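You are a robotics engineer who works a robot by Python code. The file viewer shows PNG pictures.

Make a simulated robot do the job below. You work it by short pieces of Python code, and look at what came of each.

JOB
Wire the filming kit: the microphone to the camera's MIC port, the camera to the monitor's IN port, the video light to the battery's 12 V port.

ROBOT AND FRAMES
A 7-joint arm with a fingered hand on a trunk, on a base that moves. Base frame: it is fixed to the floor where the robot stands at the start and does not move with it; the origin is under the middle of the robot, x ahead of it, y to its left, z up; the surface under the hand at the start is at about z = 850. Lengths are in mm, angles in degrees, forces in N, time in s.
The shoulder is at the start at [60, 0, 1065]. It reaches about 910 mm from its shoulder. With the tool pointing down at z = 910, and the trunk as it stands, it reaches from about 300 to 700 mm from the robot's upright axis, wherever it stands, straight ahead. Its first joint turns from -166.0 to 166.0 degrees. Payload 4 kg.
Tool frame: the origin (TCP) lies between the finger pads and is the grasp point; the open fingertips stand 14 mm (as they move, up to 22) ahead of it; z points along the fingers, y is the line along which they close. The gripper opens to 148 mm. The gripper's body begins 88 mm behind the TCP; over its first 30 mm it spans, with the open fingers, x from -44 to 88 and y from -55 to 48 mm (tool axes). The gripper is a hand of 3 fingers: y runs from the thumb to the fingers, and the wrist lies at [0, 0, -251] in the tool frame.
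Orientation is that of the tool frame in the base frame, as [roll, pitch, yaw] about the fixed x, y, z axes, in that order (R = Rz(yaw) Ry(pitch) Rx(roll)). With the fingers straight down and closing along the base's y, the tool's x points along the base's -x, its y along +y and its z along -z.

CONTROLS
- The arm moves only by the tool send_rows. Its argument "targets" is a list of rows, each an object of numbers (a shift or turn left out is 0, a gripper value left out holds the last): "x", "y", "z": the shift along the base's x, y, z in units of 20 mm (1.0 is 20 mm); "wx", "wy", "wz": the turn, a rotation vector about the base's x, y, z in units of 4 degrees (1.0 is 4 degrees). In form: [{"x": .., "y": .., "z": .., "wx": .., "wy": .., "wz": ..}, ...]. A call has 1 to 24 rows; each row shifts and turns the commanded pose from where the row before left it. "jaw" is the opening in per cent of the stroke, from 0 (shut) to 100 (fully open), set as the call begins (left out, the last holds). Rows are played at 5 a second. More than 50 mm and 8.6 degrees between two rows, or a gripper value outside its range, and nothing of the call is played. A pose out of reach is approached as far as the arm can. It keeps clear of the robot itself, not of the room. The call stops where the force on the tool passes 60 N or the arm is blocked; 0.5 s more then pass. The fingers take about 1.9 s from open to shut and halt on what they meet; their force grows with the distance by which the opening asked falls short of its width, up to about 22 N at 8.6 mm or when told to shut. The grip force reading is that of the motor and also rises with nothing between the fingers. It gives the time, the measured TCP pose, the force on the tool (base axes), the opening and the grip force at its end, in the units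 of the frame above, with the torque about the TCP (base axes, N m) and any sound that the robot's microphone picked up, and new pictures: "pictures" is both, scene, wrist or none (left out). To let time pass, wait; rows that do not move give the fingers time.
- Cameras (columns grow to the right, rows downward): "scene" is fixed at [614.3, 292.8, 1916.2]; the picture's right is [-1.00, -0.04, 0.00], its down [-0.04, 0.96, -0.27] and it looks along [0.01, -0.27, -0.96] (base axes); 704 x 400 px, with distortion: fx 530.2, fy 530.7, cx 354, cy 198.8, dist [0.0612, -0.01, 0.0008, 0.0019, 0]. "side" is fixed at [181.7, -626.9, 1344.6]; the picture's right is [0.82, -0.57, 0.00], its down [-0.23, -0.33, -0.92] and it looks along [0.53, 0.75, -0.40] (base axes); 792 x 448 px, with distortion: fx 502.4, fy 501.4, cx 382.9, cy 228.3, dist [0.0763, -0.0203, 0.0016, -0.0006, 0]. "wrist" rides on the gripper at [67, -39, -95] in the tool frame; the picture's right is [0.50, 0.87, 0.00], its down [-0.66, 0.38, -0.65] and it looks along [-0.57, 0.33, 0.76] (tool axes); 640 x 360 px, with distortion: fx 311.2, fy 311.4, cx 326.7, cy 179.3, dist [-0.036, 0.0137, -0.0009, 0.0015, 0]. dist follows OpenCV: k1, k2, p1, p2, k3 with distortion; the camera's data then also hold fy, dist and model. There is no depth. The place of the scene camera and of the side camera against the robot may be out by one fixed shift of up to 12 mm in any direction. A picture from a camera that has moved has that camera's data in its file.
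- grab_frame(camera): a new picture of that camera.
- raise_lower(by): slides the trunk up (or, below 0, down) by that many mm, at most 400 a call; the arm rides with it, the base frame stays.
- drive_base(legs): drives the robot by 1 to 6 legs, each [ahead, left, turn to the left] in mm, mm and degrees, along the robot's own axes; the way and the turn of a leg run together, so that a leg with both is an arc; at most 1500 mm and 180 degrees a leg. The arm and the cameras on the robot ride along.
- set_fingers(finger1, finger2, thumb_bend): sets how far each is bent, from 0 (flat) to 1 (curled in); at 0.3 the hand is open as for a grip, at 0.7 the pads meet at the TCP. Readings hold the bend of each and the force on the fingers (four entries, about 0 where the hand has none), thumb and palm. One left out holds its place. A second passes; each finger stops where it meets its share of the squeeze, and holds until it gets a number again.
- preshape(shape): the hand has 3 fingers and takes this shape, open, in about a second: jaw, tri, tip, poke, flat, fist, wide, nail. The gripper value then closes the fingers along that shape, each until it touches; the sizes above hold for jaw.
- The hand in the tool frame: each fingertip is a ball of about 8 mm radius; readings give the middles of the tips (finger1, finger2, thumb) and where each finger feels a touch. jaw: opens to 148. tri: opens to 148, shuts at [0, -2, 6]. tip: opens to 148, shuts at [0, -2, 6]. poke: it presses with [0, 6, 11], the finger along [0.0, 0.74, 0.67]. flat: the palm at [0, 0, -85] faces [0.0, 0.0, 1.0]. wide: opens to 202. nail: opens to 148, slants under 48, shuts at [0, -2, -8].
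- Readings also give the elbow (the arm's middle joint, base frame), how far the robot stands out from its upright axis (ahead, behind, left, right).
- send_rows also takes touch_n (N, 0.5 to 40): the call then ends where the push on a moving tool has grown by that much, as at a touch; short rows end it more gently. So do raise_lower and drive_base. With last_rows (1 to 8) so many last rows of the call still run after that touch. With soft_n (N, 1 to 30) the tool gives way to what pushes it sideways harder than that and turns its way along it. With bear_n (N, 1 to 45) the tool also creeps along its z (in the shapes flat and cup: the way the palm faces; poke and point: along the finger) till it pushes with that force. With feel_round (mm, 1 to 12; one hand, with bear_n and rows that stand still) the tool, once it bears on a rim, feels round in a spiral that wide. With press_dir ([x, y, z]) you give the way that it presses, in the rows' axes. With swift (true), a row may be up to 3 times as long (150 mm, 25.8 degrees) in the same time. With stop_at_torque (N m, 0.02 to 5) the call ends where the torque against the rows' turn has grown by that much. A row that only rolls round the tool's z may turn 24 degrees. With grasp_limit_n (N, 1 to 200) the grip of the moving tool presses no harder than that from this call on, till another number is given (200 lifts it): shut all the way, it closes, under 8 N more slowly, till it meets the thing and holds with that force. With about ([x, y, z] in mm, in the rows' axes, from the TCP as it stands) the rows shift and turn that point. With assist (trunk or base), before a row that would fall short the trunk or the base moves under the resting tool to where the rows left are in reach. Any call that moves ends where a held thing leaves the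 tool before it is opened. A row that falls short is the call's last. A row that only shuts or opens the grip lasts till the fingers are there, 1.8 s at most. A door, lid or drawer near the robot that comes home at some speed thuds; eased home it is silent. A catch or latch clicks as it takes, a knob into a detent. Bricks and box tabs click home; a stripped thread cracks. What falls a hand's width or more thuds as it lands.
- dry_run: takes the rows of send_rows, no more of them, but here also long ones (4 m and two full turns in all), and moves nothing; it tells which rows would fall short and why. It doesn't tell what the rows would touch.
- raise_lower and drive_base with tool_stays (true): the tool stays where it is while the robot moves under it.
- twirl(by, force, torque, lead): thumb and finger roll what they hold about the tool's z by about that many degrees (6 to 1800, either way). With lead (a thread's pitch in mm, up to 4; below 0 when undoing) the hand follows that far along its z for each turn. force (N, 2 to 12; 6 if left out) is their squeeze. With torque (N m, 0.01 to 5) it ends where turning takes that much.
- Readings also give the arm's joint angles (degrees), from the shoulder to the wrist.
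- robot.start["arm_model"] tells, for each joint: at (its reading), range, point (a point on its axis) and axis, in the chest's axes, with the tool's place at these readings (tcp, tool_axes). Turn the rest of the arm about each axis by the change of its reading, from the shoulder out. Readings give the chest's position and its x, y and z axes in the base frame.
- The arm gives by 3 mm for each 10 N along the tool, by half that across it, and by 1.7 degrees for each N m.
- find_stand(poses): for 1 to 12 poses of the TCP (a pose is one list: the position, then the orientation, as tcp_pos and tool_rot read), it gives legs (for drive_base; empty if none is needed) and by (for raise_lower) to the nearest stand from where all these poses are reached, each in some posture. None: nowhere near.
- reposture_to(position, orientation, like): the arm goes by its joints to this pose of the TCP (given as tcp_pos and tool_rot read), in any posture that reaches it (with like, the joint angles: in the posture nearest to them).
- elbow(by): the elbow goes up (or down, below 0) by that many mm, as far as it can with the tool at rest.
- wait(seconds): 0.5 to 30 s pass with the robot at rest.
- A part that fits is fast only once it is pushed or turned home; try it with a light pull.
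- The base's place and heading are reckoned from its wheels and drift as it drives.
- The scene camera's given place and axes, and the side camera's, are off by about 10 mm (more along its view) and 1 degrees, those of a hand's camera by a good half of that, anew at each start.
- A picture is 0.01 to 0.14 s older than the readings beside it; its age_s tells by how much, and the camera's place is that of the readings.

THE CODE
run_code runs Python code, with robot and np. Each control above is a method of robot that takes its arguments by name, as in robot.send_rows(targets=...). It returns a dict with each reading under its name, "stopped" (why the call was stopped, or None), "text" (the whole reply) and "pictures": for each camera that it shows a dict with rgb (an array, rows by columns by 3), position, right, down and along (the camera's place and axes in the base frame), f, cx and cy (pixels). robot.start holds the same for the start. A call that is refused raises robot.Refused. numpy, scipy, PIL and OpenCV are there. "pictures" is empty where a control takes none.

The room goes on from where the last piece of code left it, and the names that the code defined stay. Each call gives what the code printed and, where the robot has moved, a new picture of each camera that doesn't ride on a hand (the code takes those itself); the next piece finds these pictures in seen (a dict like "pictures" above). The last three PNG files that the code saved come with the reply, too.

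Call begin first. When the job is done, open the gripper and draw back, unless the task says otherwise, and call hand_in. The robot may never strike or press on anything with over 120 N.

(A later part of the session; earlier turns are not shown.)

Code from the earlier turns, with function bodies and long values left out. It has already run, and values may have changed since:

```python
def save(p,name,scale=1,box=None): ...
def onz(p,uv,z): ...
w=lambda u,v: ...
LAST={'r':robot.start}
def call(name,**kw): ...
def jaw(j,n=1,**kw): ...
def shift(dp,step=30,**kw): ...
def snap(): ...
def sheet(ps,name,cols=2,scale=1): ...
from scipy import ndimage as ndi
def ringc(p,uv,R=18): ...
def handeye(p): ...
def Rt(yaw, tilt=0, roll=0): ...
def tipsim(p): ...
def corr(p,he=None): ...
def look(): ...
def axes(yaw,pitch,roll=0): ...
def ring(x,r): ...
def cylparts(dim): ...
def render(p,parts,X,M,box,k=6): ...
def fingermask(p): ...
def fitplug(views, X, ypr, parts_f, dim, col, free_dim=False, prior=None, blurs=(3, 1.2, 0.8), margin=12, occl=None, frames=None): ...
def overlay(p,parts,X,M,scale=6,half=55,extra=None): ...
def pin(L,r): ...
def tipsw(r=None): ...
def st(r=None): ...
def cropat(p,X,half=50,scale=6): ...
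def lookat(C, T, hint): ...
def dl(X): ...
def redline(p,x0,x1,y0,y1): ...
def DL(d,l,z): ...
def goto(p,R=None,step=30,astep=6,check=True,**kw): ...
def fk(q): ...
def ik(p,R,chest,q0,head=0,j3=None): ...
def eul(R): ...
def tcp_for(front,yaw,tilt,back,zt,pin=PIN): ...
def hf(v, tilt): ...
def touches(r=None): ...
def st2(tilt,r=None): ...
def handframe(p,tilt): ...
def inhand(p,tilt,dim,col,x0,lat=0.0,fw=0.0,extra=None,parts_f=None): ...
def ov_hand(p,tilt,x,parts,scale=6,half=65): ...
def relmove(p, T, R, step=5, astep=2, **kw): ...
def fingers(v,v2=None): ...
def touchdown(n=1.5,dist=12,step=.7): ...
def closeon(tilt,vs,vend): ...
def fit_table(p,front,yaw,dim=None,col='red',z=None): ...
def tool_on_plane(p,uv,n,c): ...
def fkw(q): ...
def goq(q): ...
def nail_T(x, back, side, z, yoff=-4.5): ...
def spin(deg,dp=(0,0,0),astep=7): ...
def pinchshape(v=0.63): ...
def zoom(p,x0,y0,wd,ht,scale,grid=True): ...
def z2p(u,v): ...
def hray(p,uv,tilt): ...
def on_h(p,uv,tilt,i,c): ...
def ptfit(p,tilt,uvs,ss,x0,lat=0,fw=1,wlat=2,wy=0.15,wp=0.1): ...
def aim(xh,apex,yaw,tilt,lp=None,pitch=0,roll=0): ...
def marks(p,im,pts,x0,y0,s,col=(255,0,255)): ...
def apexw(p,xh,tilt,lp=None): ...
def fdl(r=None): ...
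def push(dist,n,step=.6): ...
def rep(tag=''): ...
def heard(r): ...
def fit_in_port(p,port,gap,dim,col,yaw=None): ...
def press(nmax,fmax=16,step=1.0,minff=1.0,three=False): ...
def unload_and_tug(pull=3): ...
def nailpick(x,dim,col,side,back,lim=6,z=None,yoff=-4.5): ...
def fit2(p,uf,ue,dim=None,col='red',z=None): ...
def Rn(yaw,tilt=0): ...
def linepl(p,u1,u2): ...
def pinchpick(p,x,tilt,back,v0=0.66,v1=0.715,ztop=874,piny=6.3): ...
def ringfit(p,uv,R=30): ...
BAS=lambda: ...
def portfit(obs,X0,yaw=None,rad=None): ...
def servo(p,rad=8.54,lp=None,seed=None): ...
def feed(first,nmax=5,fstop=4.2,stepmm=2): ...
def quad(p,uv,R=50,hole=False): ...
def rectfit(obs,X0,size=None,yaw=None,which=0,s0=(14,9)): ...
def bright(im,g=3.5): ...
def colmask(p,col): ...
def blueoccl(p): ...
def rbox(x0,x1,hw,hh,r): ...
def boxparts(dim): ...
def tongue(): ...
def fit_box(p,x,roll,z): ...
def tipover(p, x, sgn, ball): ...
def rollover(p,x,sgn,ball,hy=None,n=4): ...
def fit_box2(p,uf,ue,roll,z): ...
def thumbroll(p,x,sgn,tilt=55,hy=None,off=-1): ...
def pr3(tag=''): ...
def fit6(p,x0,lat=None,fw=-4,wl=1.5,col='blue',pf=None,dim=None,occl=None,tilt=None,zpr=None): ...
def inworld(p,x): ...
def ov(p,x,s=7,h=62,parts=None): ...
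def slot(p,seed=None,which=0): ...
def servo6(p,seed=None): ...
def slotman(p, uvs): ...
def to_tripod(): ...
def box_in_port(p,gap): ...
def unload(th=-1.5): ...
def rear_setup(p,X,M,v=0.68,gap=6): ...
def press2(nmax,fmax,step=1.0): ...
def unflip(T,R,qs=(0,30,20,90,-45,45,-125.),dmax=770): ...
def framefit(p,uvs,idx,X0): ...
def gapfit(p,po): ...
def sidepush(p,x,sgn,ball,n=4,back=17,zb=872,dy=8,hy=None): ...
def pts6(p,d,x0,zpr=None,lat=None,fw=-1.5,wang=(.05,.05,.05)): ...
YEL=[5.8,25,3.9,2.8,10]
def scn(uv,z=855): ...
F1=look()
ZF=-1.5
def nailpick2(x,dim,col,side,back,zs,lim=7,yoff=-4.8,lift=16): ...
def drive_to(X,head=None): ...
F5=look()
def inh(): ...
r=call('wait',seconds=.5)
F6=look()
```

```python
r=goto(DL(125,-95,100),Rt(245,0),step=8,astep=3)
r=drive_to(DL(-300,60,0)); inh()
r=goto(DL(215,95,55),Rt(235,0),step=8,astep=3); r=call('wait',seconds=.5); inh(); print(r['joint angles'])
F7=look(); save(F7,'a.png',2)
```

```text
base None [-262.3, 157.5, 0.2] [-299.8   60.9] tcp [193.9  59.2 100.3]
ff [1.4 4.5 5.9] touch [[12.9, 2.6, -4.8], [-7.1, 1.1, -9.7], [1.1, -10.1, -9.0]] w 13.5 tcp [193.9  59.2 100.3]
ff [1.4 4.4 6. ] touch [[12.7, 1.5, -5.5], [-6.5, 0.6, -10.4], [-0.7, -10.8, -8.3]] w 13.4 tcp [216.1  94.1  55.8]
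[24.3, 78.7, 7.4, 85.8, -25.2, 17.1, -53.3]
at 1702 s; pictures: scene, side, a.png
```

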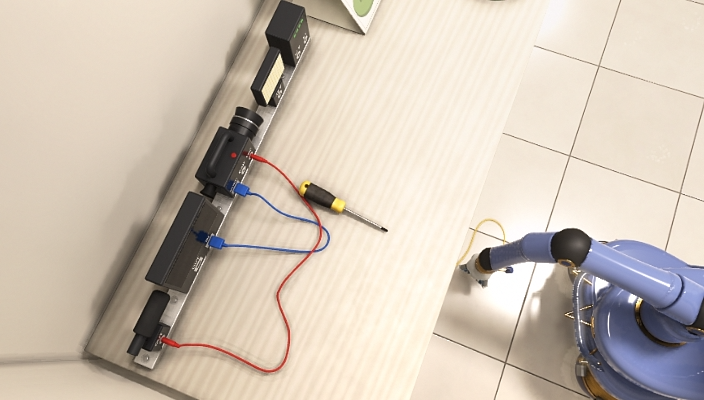

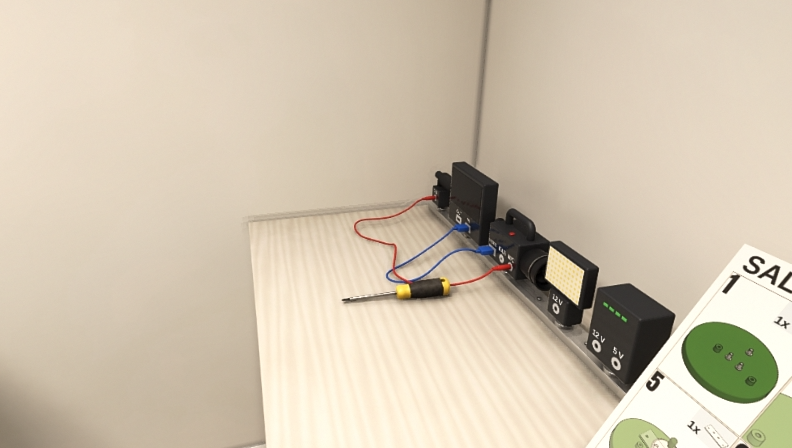

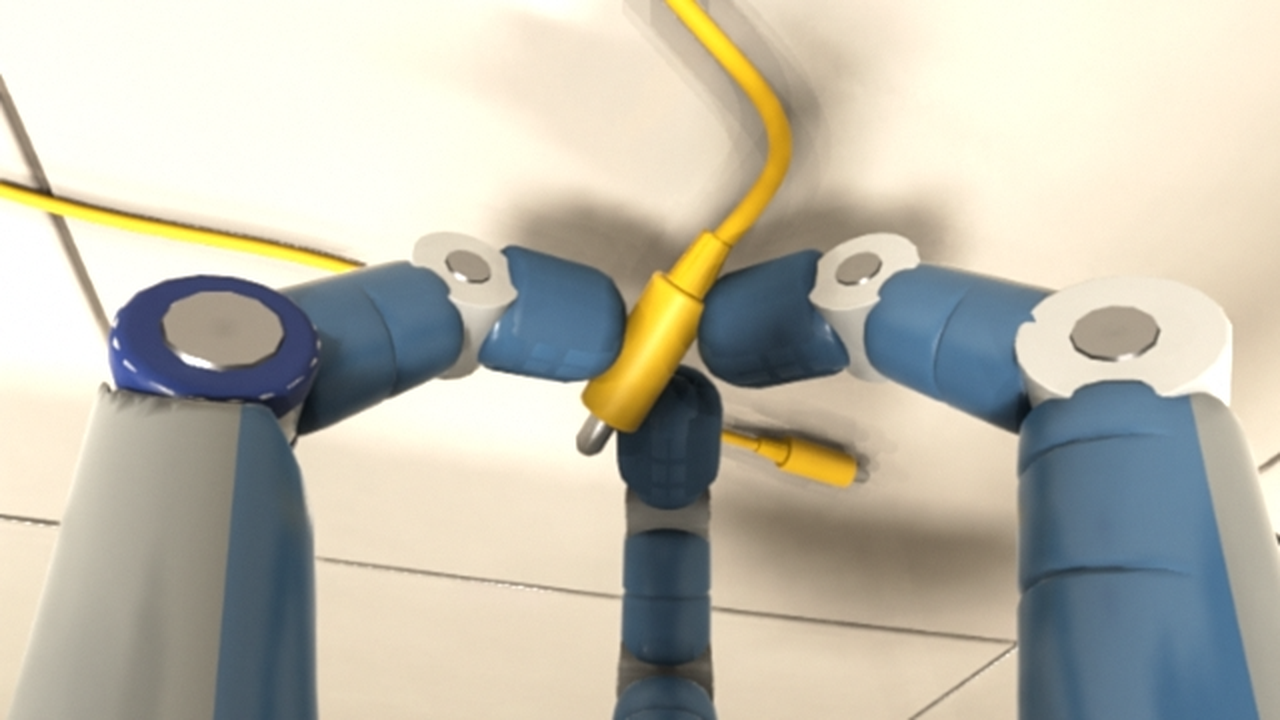

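```python
for uv in [(852,473),(760,446),(725,436),(360,268),(200,237),(0,190)]: print(uv,dl(onz(F7,w(*uv),ZF+4))[:2])
r=goto(DL(232,104,16),step=5); r=touchdown(1.5,16,.8); st()
r=jaw(20,6); r=shift([0,0,25],step=4); r=shift([0,0,45],step=10); r=call('wait',seconds=1)
F8=look(); save(F8,'a.png',2)
```

```text
(852, 473) [296.9 188.7]
(760, 446) [291.6 151.3]
(725, 436) [289.8 137.9]
(360, 268) [251.3  20.2]
(200, 237) [252.1 -21.2]
(0, 190) [250.5 -68.4]
t 1708.6 tcp [253.1, 21.1, 0.2] F [1.5, -0.7, 0.3] T [0.0, 0.02, -0.03] ff [2.9, 4.7, 0.1, 0.0, 6.9, 0.1] tips [[13.9, 6.9, -9.8], [-7.8, 6.3, -8.3]] bend [0.72, 0.74, 0.59] stopped in row 20: the force on the tool changed by as much as was asked; the commanded pose now lies on the row's line, as far along as the tool got
   > touch: [[13.4, 1.8, -6.9], [-6.2, 0.6, -9.8], [-0.6, -10.2, -9.1]]
at 1715 s; pictures: scene, side, a.png
```

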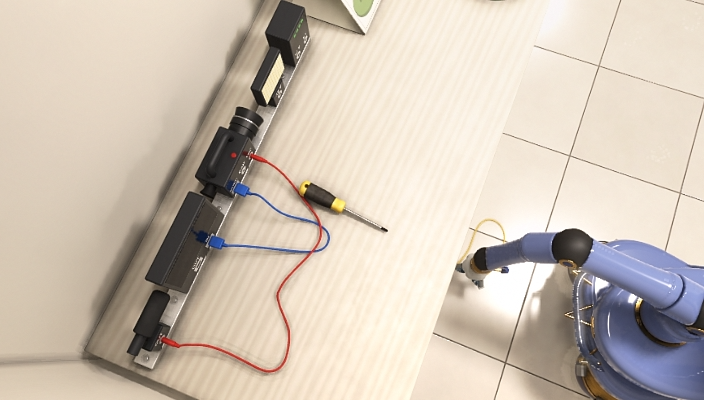

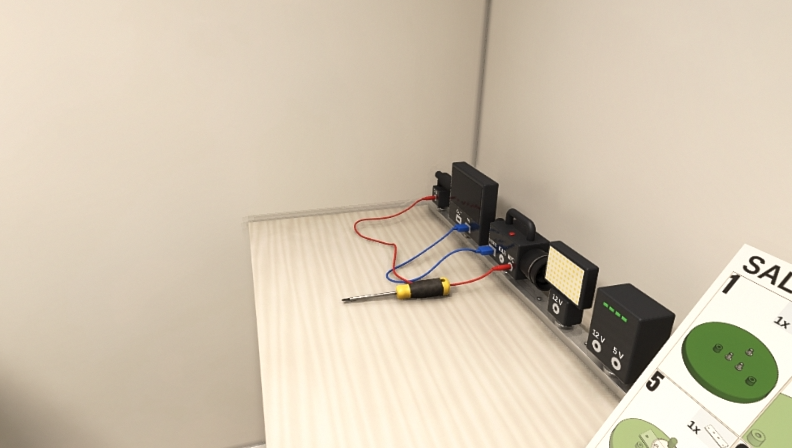

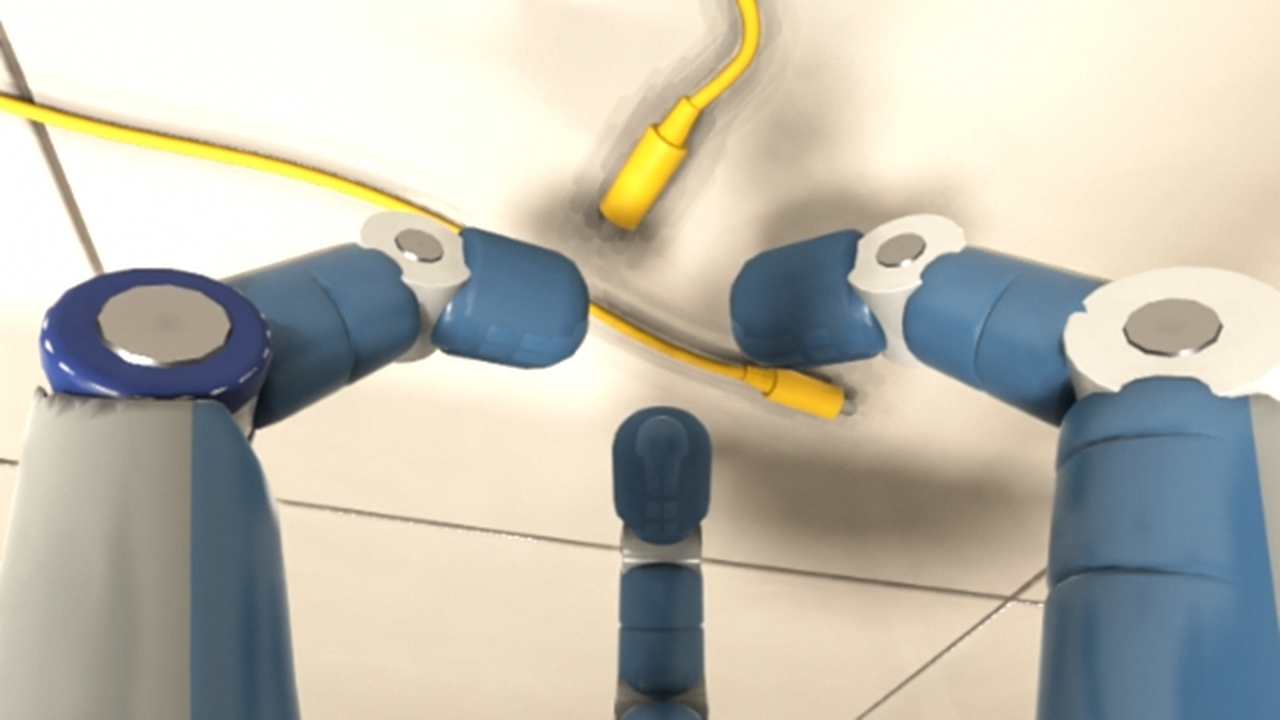

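```python
f=onz(F8,w(620,217),ZF+5.8); e=onz(F8,w(690,104),ZF+5.8); xa=fit_table(F8,f,np.degrees(np.arctan2(*(f-e)[1::-1])),YEL,'yellow',ZF+5.8); print('A',xa,dl(xa[:3]))
f=onz(F8,w(838,403),ZF+5.8); e=onz(F8,w(748,374),ZF+5.8); xb=np.r_[f,np.degrees(np.arctan2(*(f-e)[1::-1])),0]; print('B',xb,dl(xb[:3]))
T,R=nail_T(xb,13,1,60); r=goto(T,R,step=10,astep=5); r=jaw(22,2)
nailpick2(xb,YEL,'yellow',1,13,ZF); print(LAST['r']['joint angles'])
F9=look(); save(F9,'b.png',2)
```

```text
A [258.7   8.2   4.4 -37.3   0.2] [241.1  94.1   4.4]
B [339.3  76.7   4.3  62.7   0. ] [294.3 185.6   4.3]
plug [338.3  72.8   4.2  62.3  -0.3]
t 1725.3 tcp [337.2, 60.5, -0.9] F [-0.5, -0.1, 1.0] T [-0.02, -0.01, -0.03] ff [0.5, 0.3, 0.0, 0.0, 0.2, 0.1] tips [[20.6, 12.3, -8.0], [-21.6, 12.0, -7.4]] bend [0.66, 0.66, 0.54] stopped in row 13: the force on the tool changed by as much as was asked; the commanded pose now lies on the row's line, as far along as the tool got
   > touch: [[16.3, 11.2, -0.6], -, -]
t 1727.9 tcp [337.6, 61.1, -0.8] F [-0.5, -0.12, 2.95] T [0.02, 0.04, 0.01] ff [2.5, 4.4, 0.1, 0.0, 8.0, 0.0] tips [[11.0, 6.1, -10.3], [-11.9, 7.5, -10.7]] bend [0.73, 0.73, 0.58] 
   > touch: [[9.8, 0.1, -9.2], [-9.2, 0.8, -8.7], [-0.3, -12.6, -6.5]]
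t 1729.7 tcp [337.2, 61.2, 14.6] F [-0.11, -0.18, -0.08] T [0.0, -0.04, -0.01] ff [1.3, 3.5, 0.1, 0.1, 4.6, 0.0] tips [[10.9, 6.4, -9.3], [-12.3, 7.6, -9.4]] bend [0.73, 0.72, 0.58] 
   > touch: [[10.6, 0.6, -7.7], [-8.9, 2.1, -7.2], [-0.7, -11.9, -7.1]]
[[10.9, 6.4, -9.3], [-12.3, 7.6, -9.4], [-0.3, -16.4, -8.5]] 15.5 5.1
crop origin 218 62 scale 3
[8.7, 95.7, -4.9, 48.5, 8.3, 36.1, 13.5]
at 1730 s; pictures: scene, side, a.png, b.png
```

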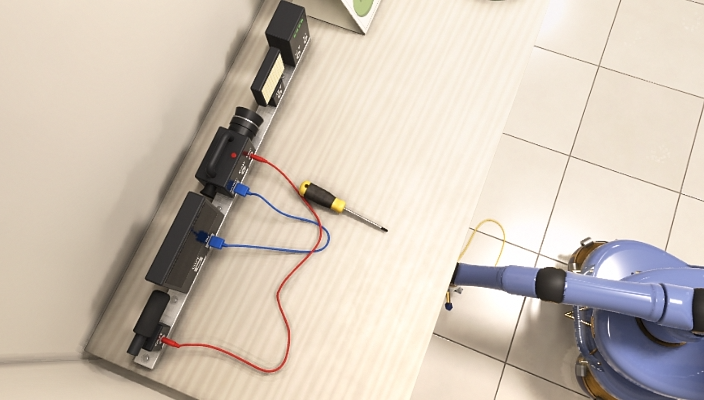

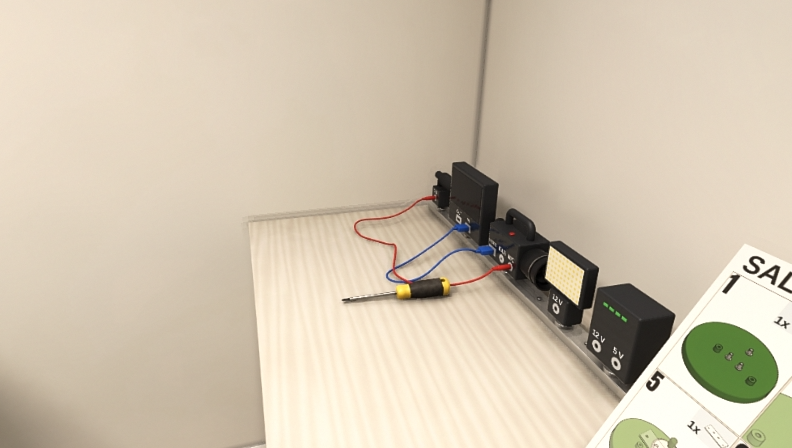

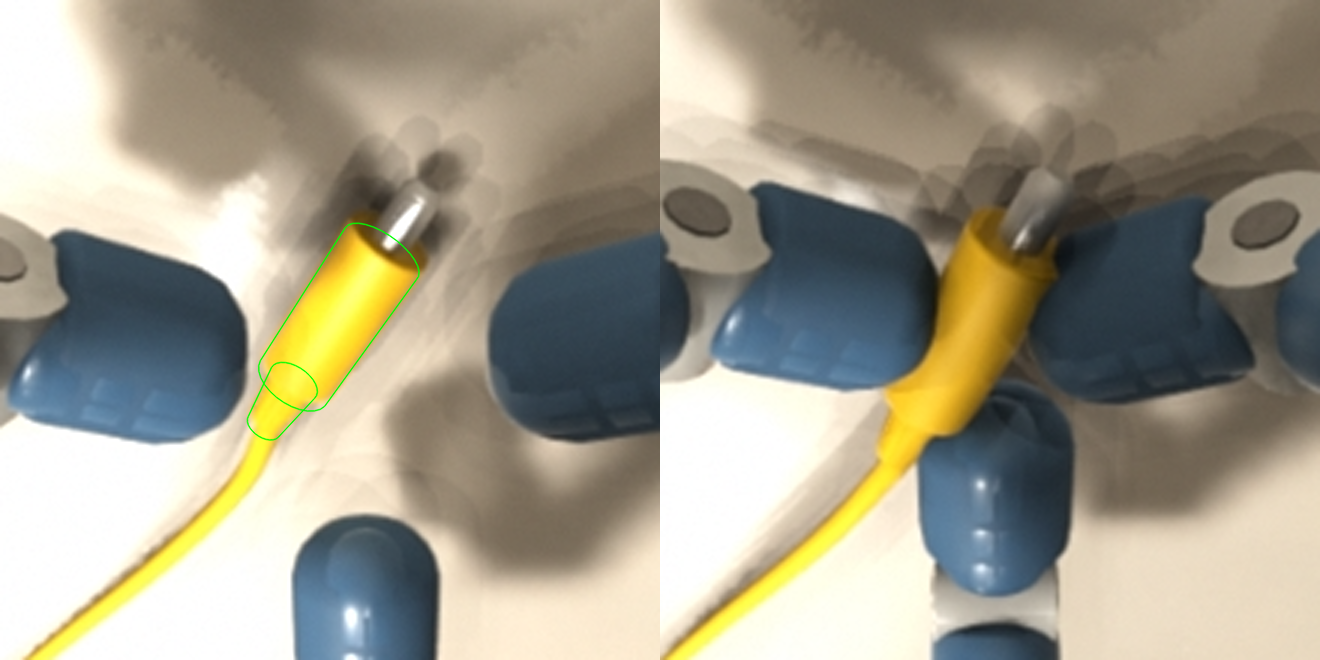

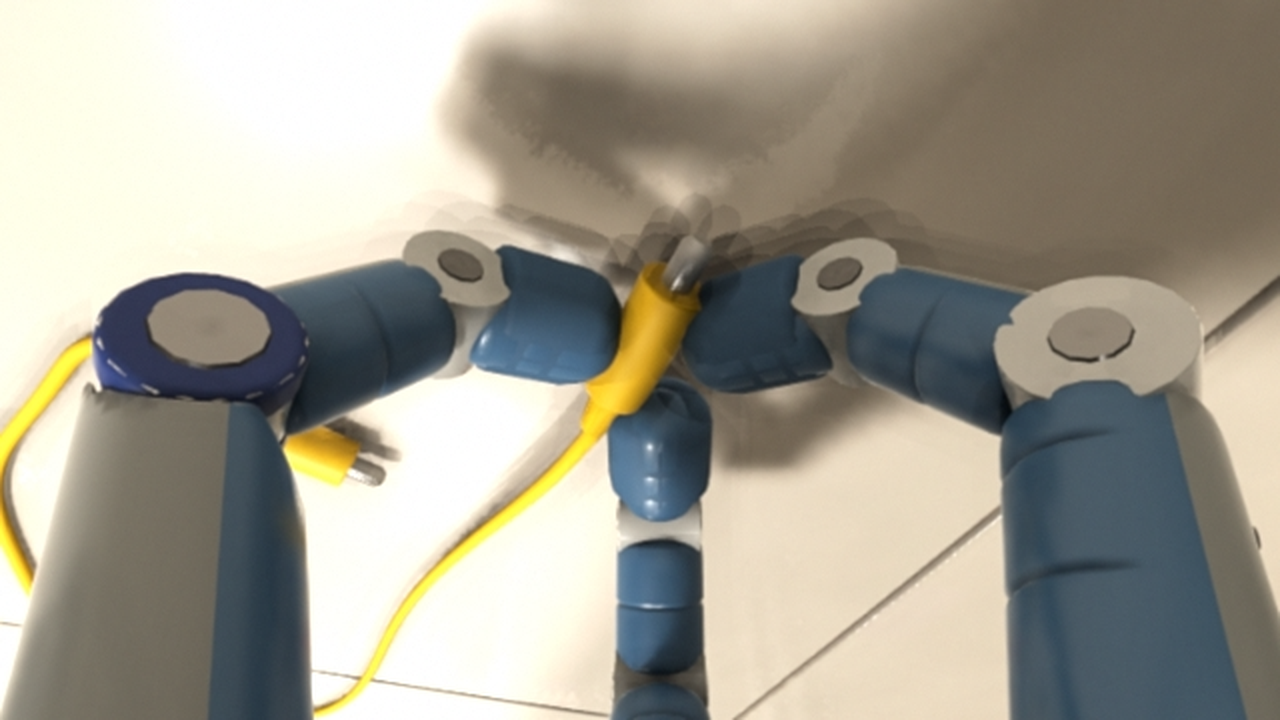

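```python
Ac=xa[:3]-12.5*axes(xa[3],0)[:,0]
xt=np.r_[Ac+(43+13)*axes(68,0)[:,0],68]
T,R=nail_T(xt,13,1,95,-4.8)
r=shift([0,0,80],step=8); r=goto(T+10*axes(68,0)[:,0],R,step=6,astep=3); inh()
T[2]=28; r=goto(T+6*axes(68,0)[:,0],step=5); r=call('wait',seconds=.5); inh()
F9=look(); save(F9,'a.png',2)
```

```text
ff [1.4 3.2 4.5] touch [[10.7, 0.3, -7.2], [-9.1, 2.1, -8.2], [0.1, -11.3, -7.1]] w 15.5 tcp [238.1 152.2  95.8]
ff [1.9 3.1 4.4] touch [[9.2, -0.5, -6.9], [-8.6, 2.0, -8.1], [1.8, -9.4, -7.3]] w 14.2 tcp [232.9 146.4  27.3]
at 1738 s; pictures: scene, side, a.png
```

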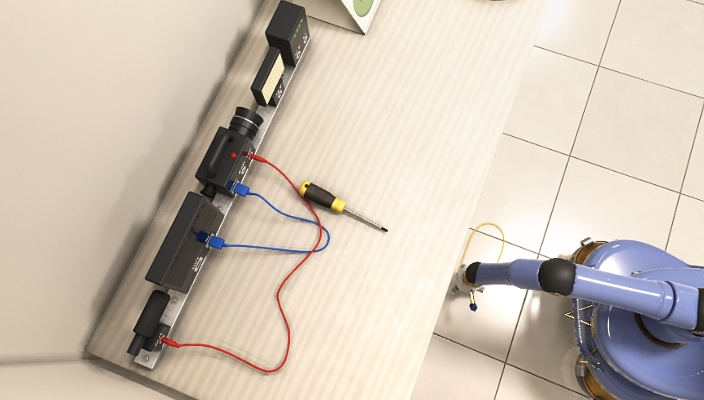

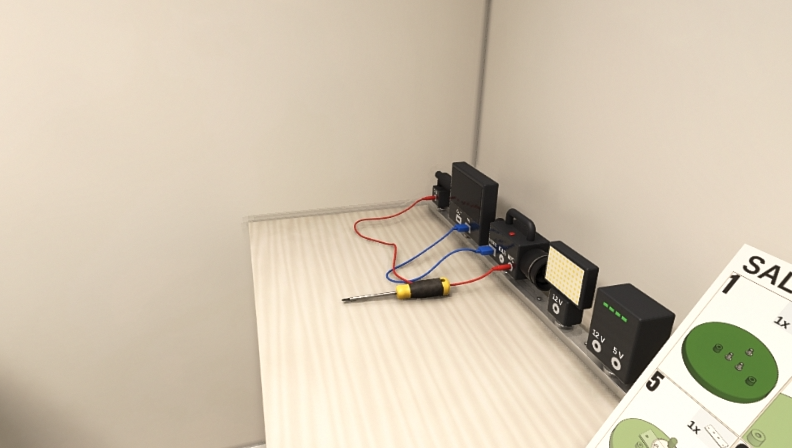

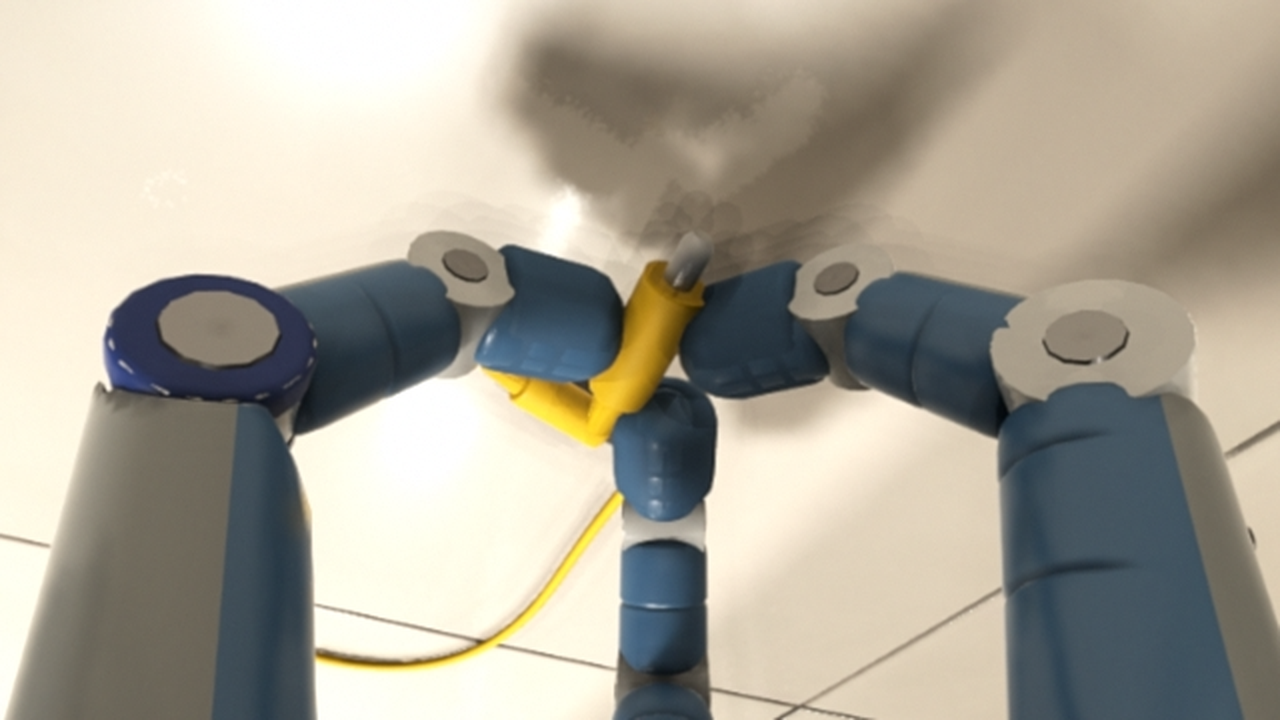

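```python
r=shift([0,0,70],step=8)
r=goto(DL(195,165,95),Rt(172,0),step=6,astep=3)
r=goto(DL(195,185,35),step=5); r=call('wait',seconds=.5); inh()
F9=look(); save(F9,'a.png',2)
```

```text
ff [2.  3.1 4.3] touch [[9.2, -0.4, -6.0], [-8.2, 2.4, -7.6], [1.2, -9.8, -7.8]] w 14.1 tcp [194.4 182.8  33.5]
at 1746 s; pictures: scene, side, a.png
```

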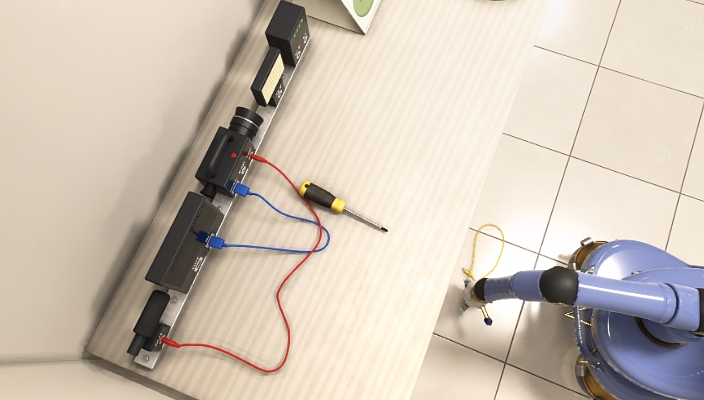

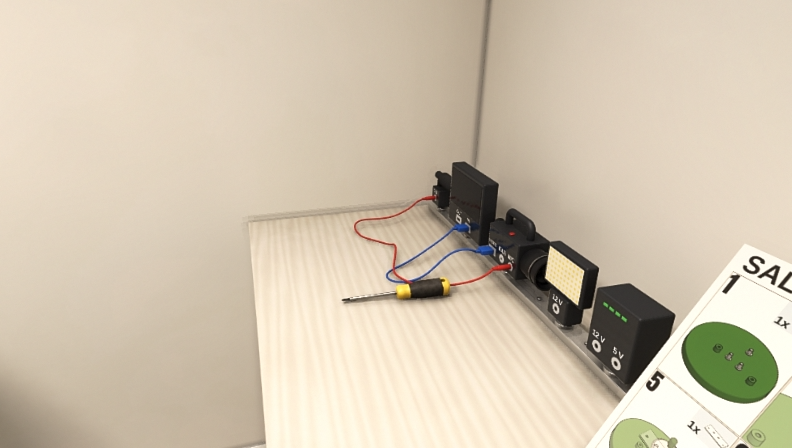

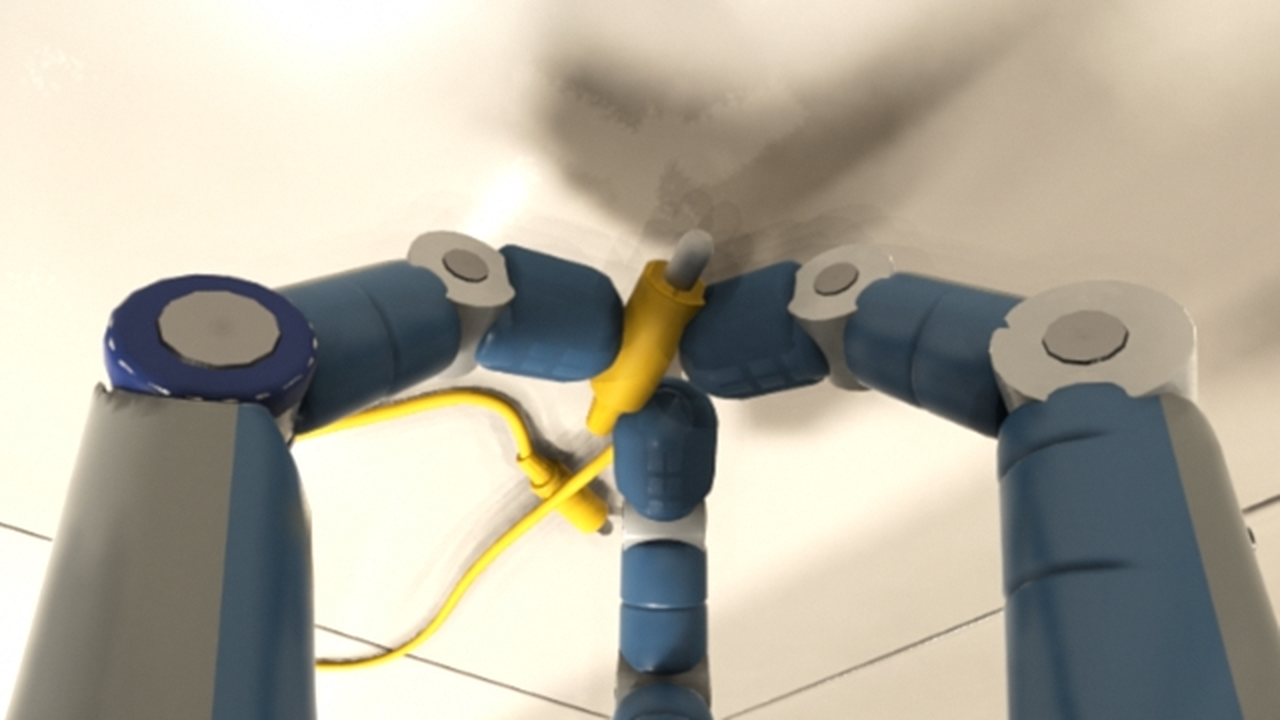

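```python
cr=onz(F9,w(562,497),ZF+13.8); print(dl(cr))
r=goto(DL(200,172,14),step=3); r=call('wait',seconds=.5); Fa=look()
r=goto(DL(204,163,8),step=2); r=touchdown(1.5,12,.6); st(); Fb=look()
sheet([zoom(Fa,170,130,240,190,3),zoom(Fb,170,130,240,190,3)],'a.png')
```

```text
[224.5 107.3  12.3]
t 1752.7 tcp [247.6, 85.7, 0.5] F [-1.8, 1.5, 0.6] T [-0.05, -0.05, -0.03] ff [2.1, 3.6, 0.0, 0.0, 5.1, 0.0] tips [[10.1, 6.6, -10.6], [-11.7, 6.8, -9.5]] bend [0.73, 0.73, 0.59] stopped in row 13: the force on the tool changed by as much as was asked; the commanded pose now lies on the row's line, as far along as the tool got
   > touch: [[9.2, -0.6, -5.8], [-8.8, 0.9, -7.4], [-0.7, -11.1, -7.0]]
at 1753 s; pictures: scene, side, a.png
```

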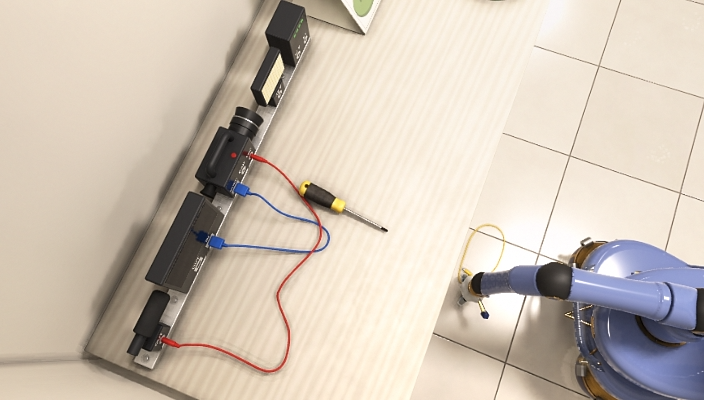

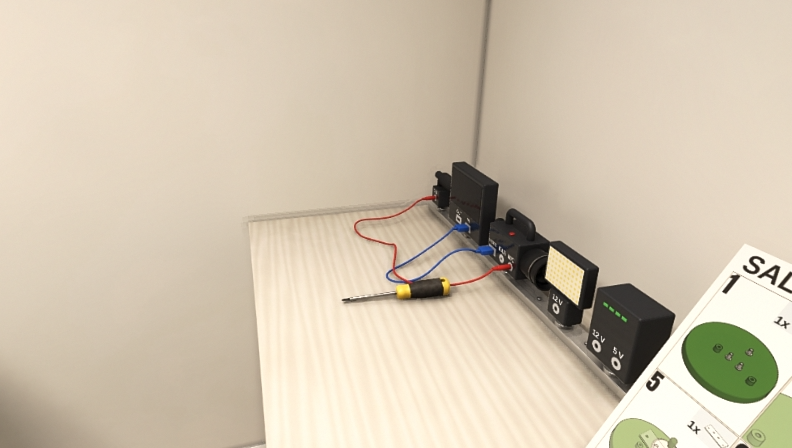

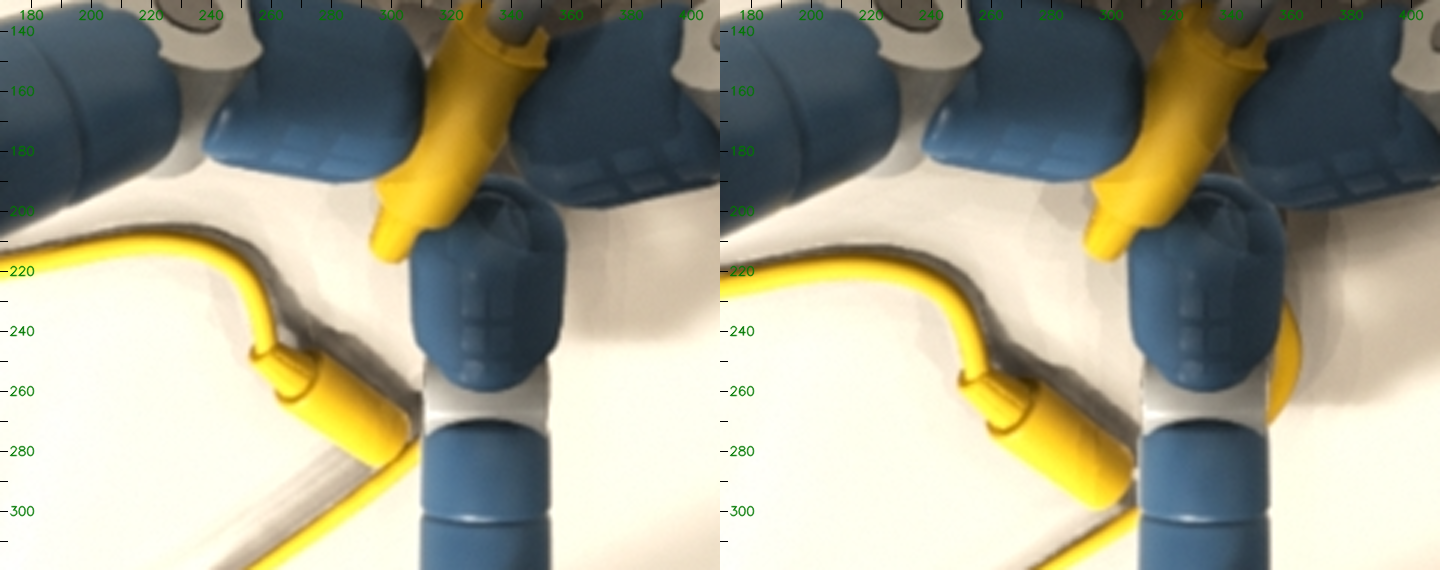

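```python
r=goto(DL(200,165,70),step=5); r=goto(DL(190,175,70),step=4)
r=goto(DL(193,190,32),step=4); r=call('wait',seconds=.5); Fa=look()
r=goto(DL(192,197,10),step=3); r=touchdown(1.5,12,.6); st(); Fb=look()
sheet([zoom(Fa,170,130,240,190,3),zoom(Fb,170,130,240,190,3)],'a.png')
```

```text
t 1766.6 tcp [246.9, 121.8, -0.6] F [0.0, 0.2, 0.1] T [0.02, 0.01, -0.01] ff [2.3, 4.3, 0.0, 0.0, 5.7, 0.1] tips [[10.1, 6.6, -10.6], [-10.5, 6.6, -8.3]] bend [0.73, 0.73, 0.59] stopped in row 20: the force on the tool changed by as much as was asked; the commanded pose now lies on the row's line, as far along as the tool got
   > touch: [[9.5, -0.1, -6.9], [-8.0, 2.1, -7.2], [-0.4, -11.1, -6.8]]
at 1767 s; pictures: scene, side, a.png
```

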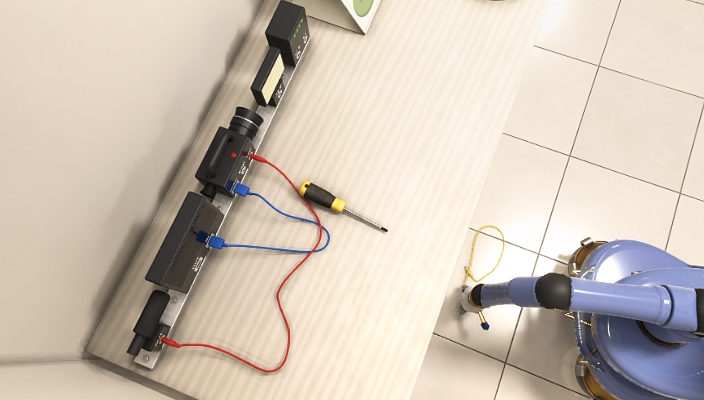

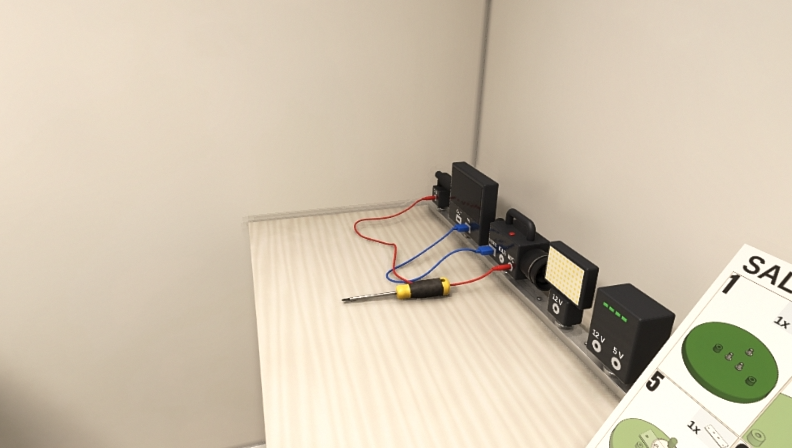

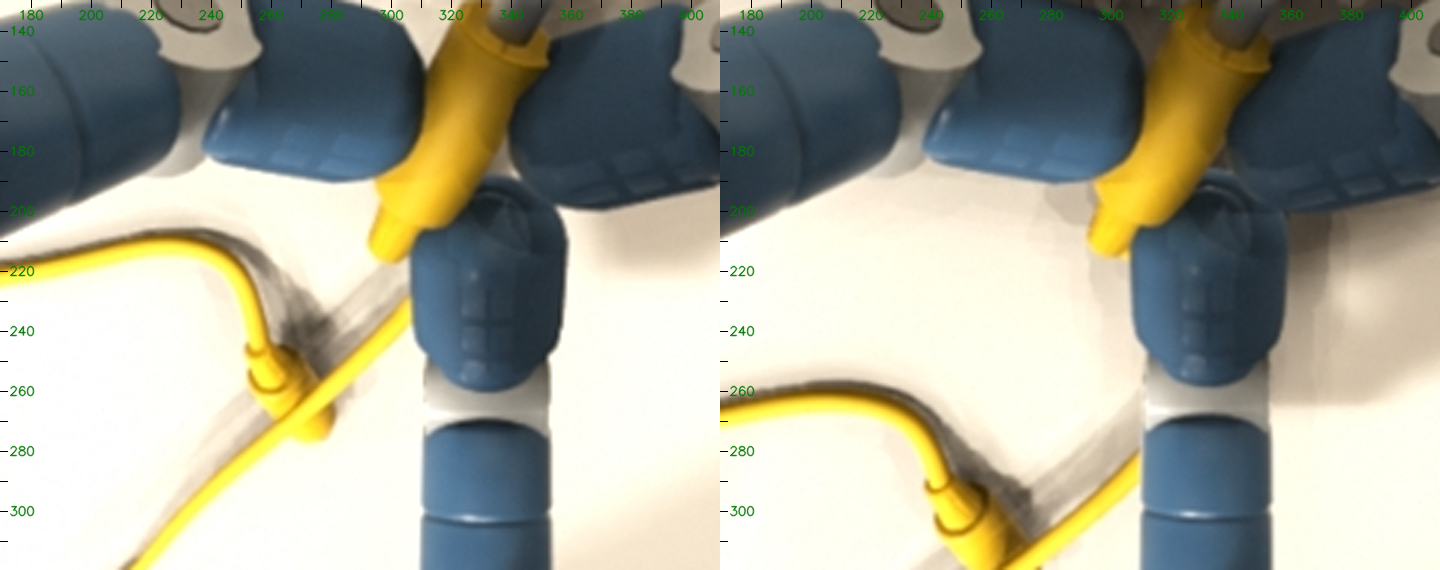

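```python
r=jaw(20,6); r=shift([0,0,25],step=4); r=shift([0,0,45],step=10)
r=call('preshape',shape='tip'); r=jaw(40,4)
r=goto(DL(235,120,55),Rt(200,0),step=8,astep=4); r=call('wait',seconds=.5); G1=look()
r=goto(DL(235,100,55),Rt(90,0),step=8,astep=5); r=call('wait',seconds=.5); G2=look(); print(r['joint angles'])
save(G1,'a.png',2); save(G2,'b.png',2)
```

```text
[9.8, 80.9, -11.7, 80.0, 32.0, 22.7, 48.5]
at 1784 s; pictures: scene, side, a.png, b.png
```

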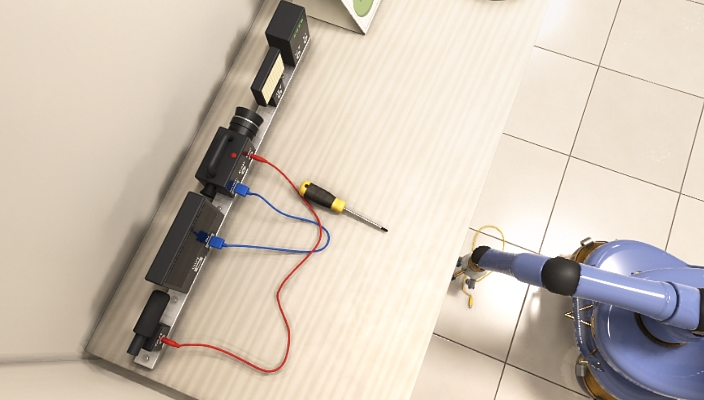

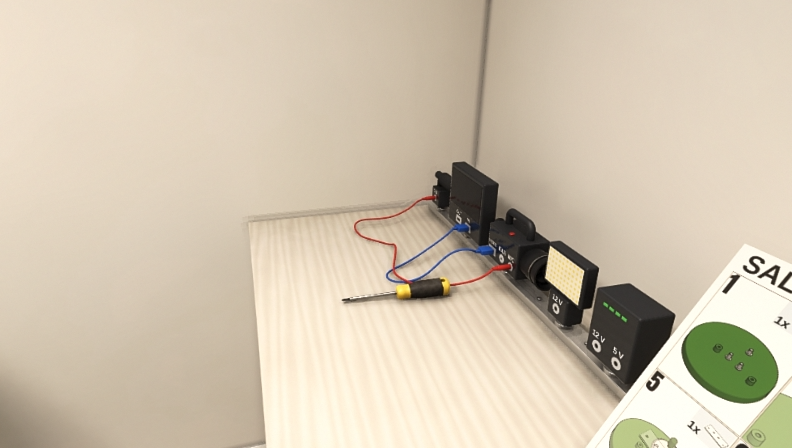

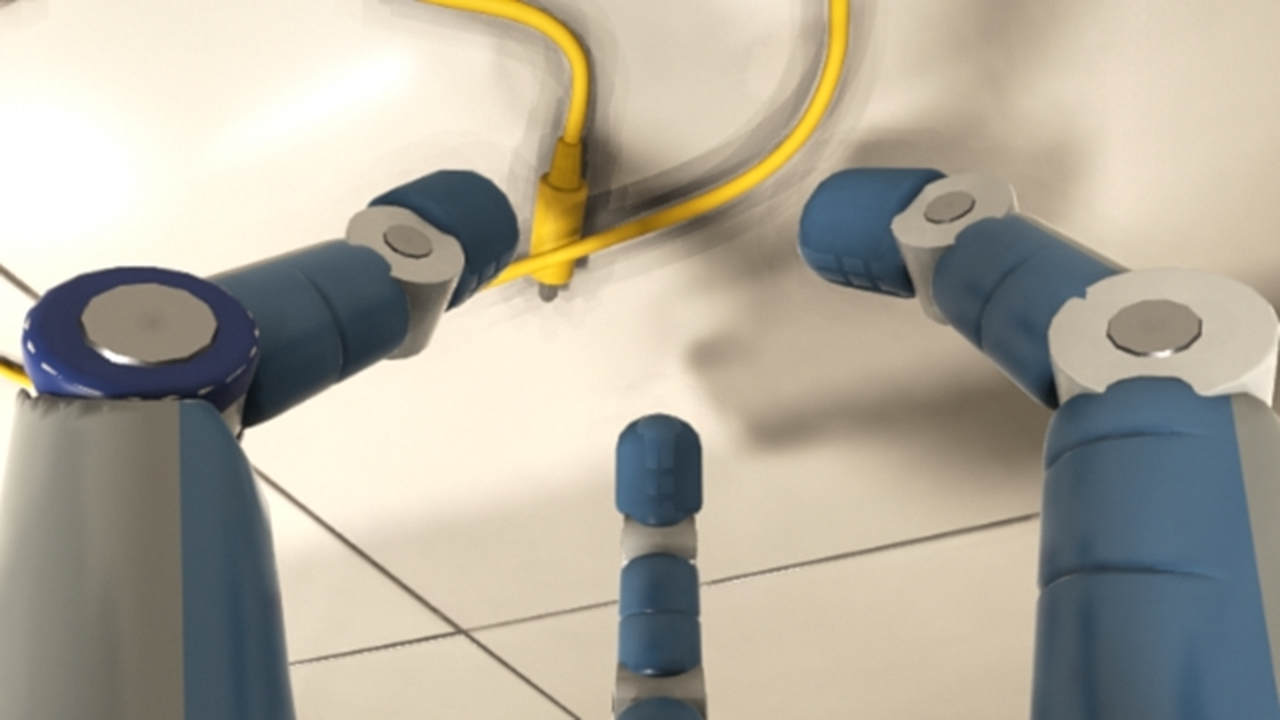

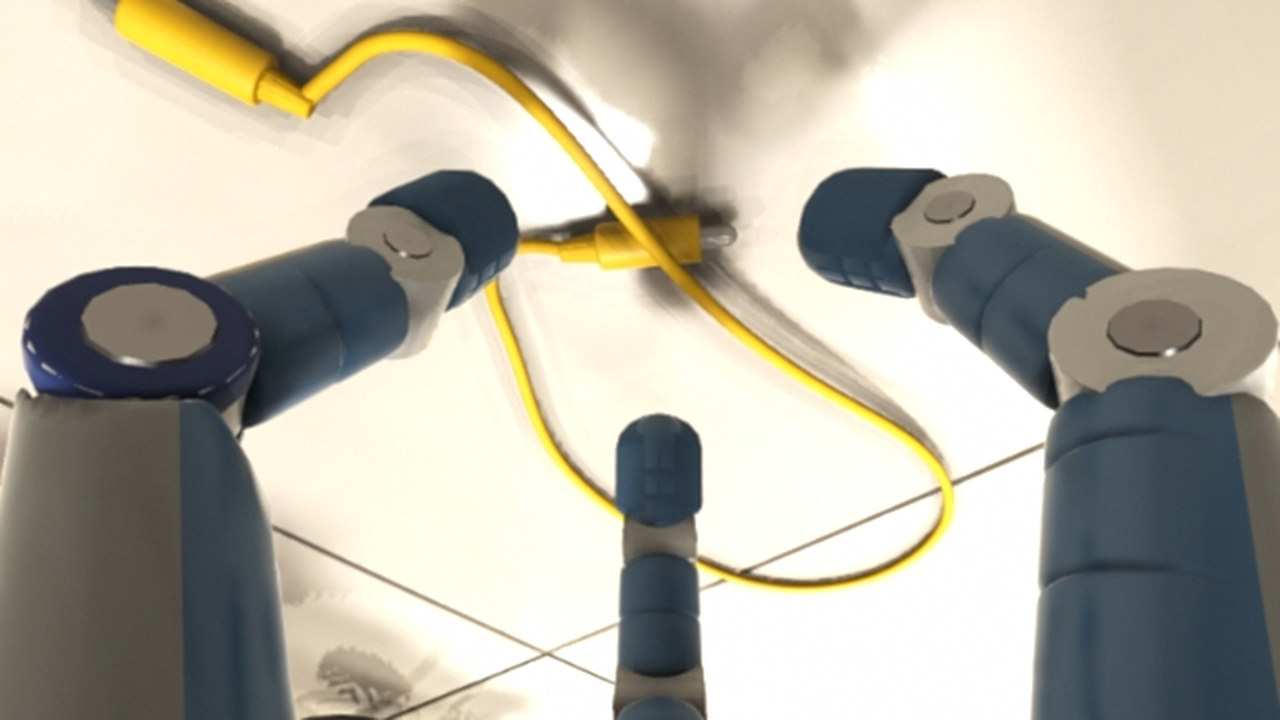

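```python
r=goto(DL(215,70,55),Rt(215,0),step=8,astep=6); r=call('wait',seconds=.5); G3=look()
def trace(p,pts,n=12):
    m=colmask(p,'yellow'); P=np.array([w(*u) for u in pts]); out=[]
    for a,b in zip(P[:-1],P[1:]):
        t=(b-a)/np.linalg.norm(b-a); nn=np.array([-t[1],t[0]])
        for s in np.linspace(0,1,n,endpoint=False):
            c=a+(b-a)*s; k=np.linspace(-9,9,37); Q=c+np.outer(k,nn); v=ndi.map_coordinates(m,Q[:,::-1].T,order=1)
            if v.sum()>2: out.append(c+nn*(v*k).sum()/v.sum())
    return np.array(out)
save(G3,'a.png',2)
```

```text
at 1790 s; pictures: scene, side, a.png
```

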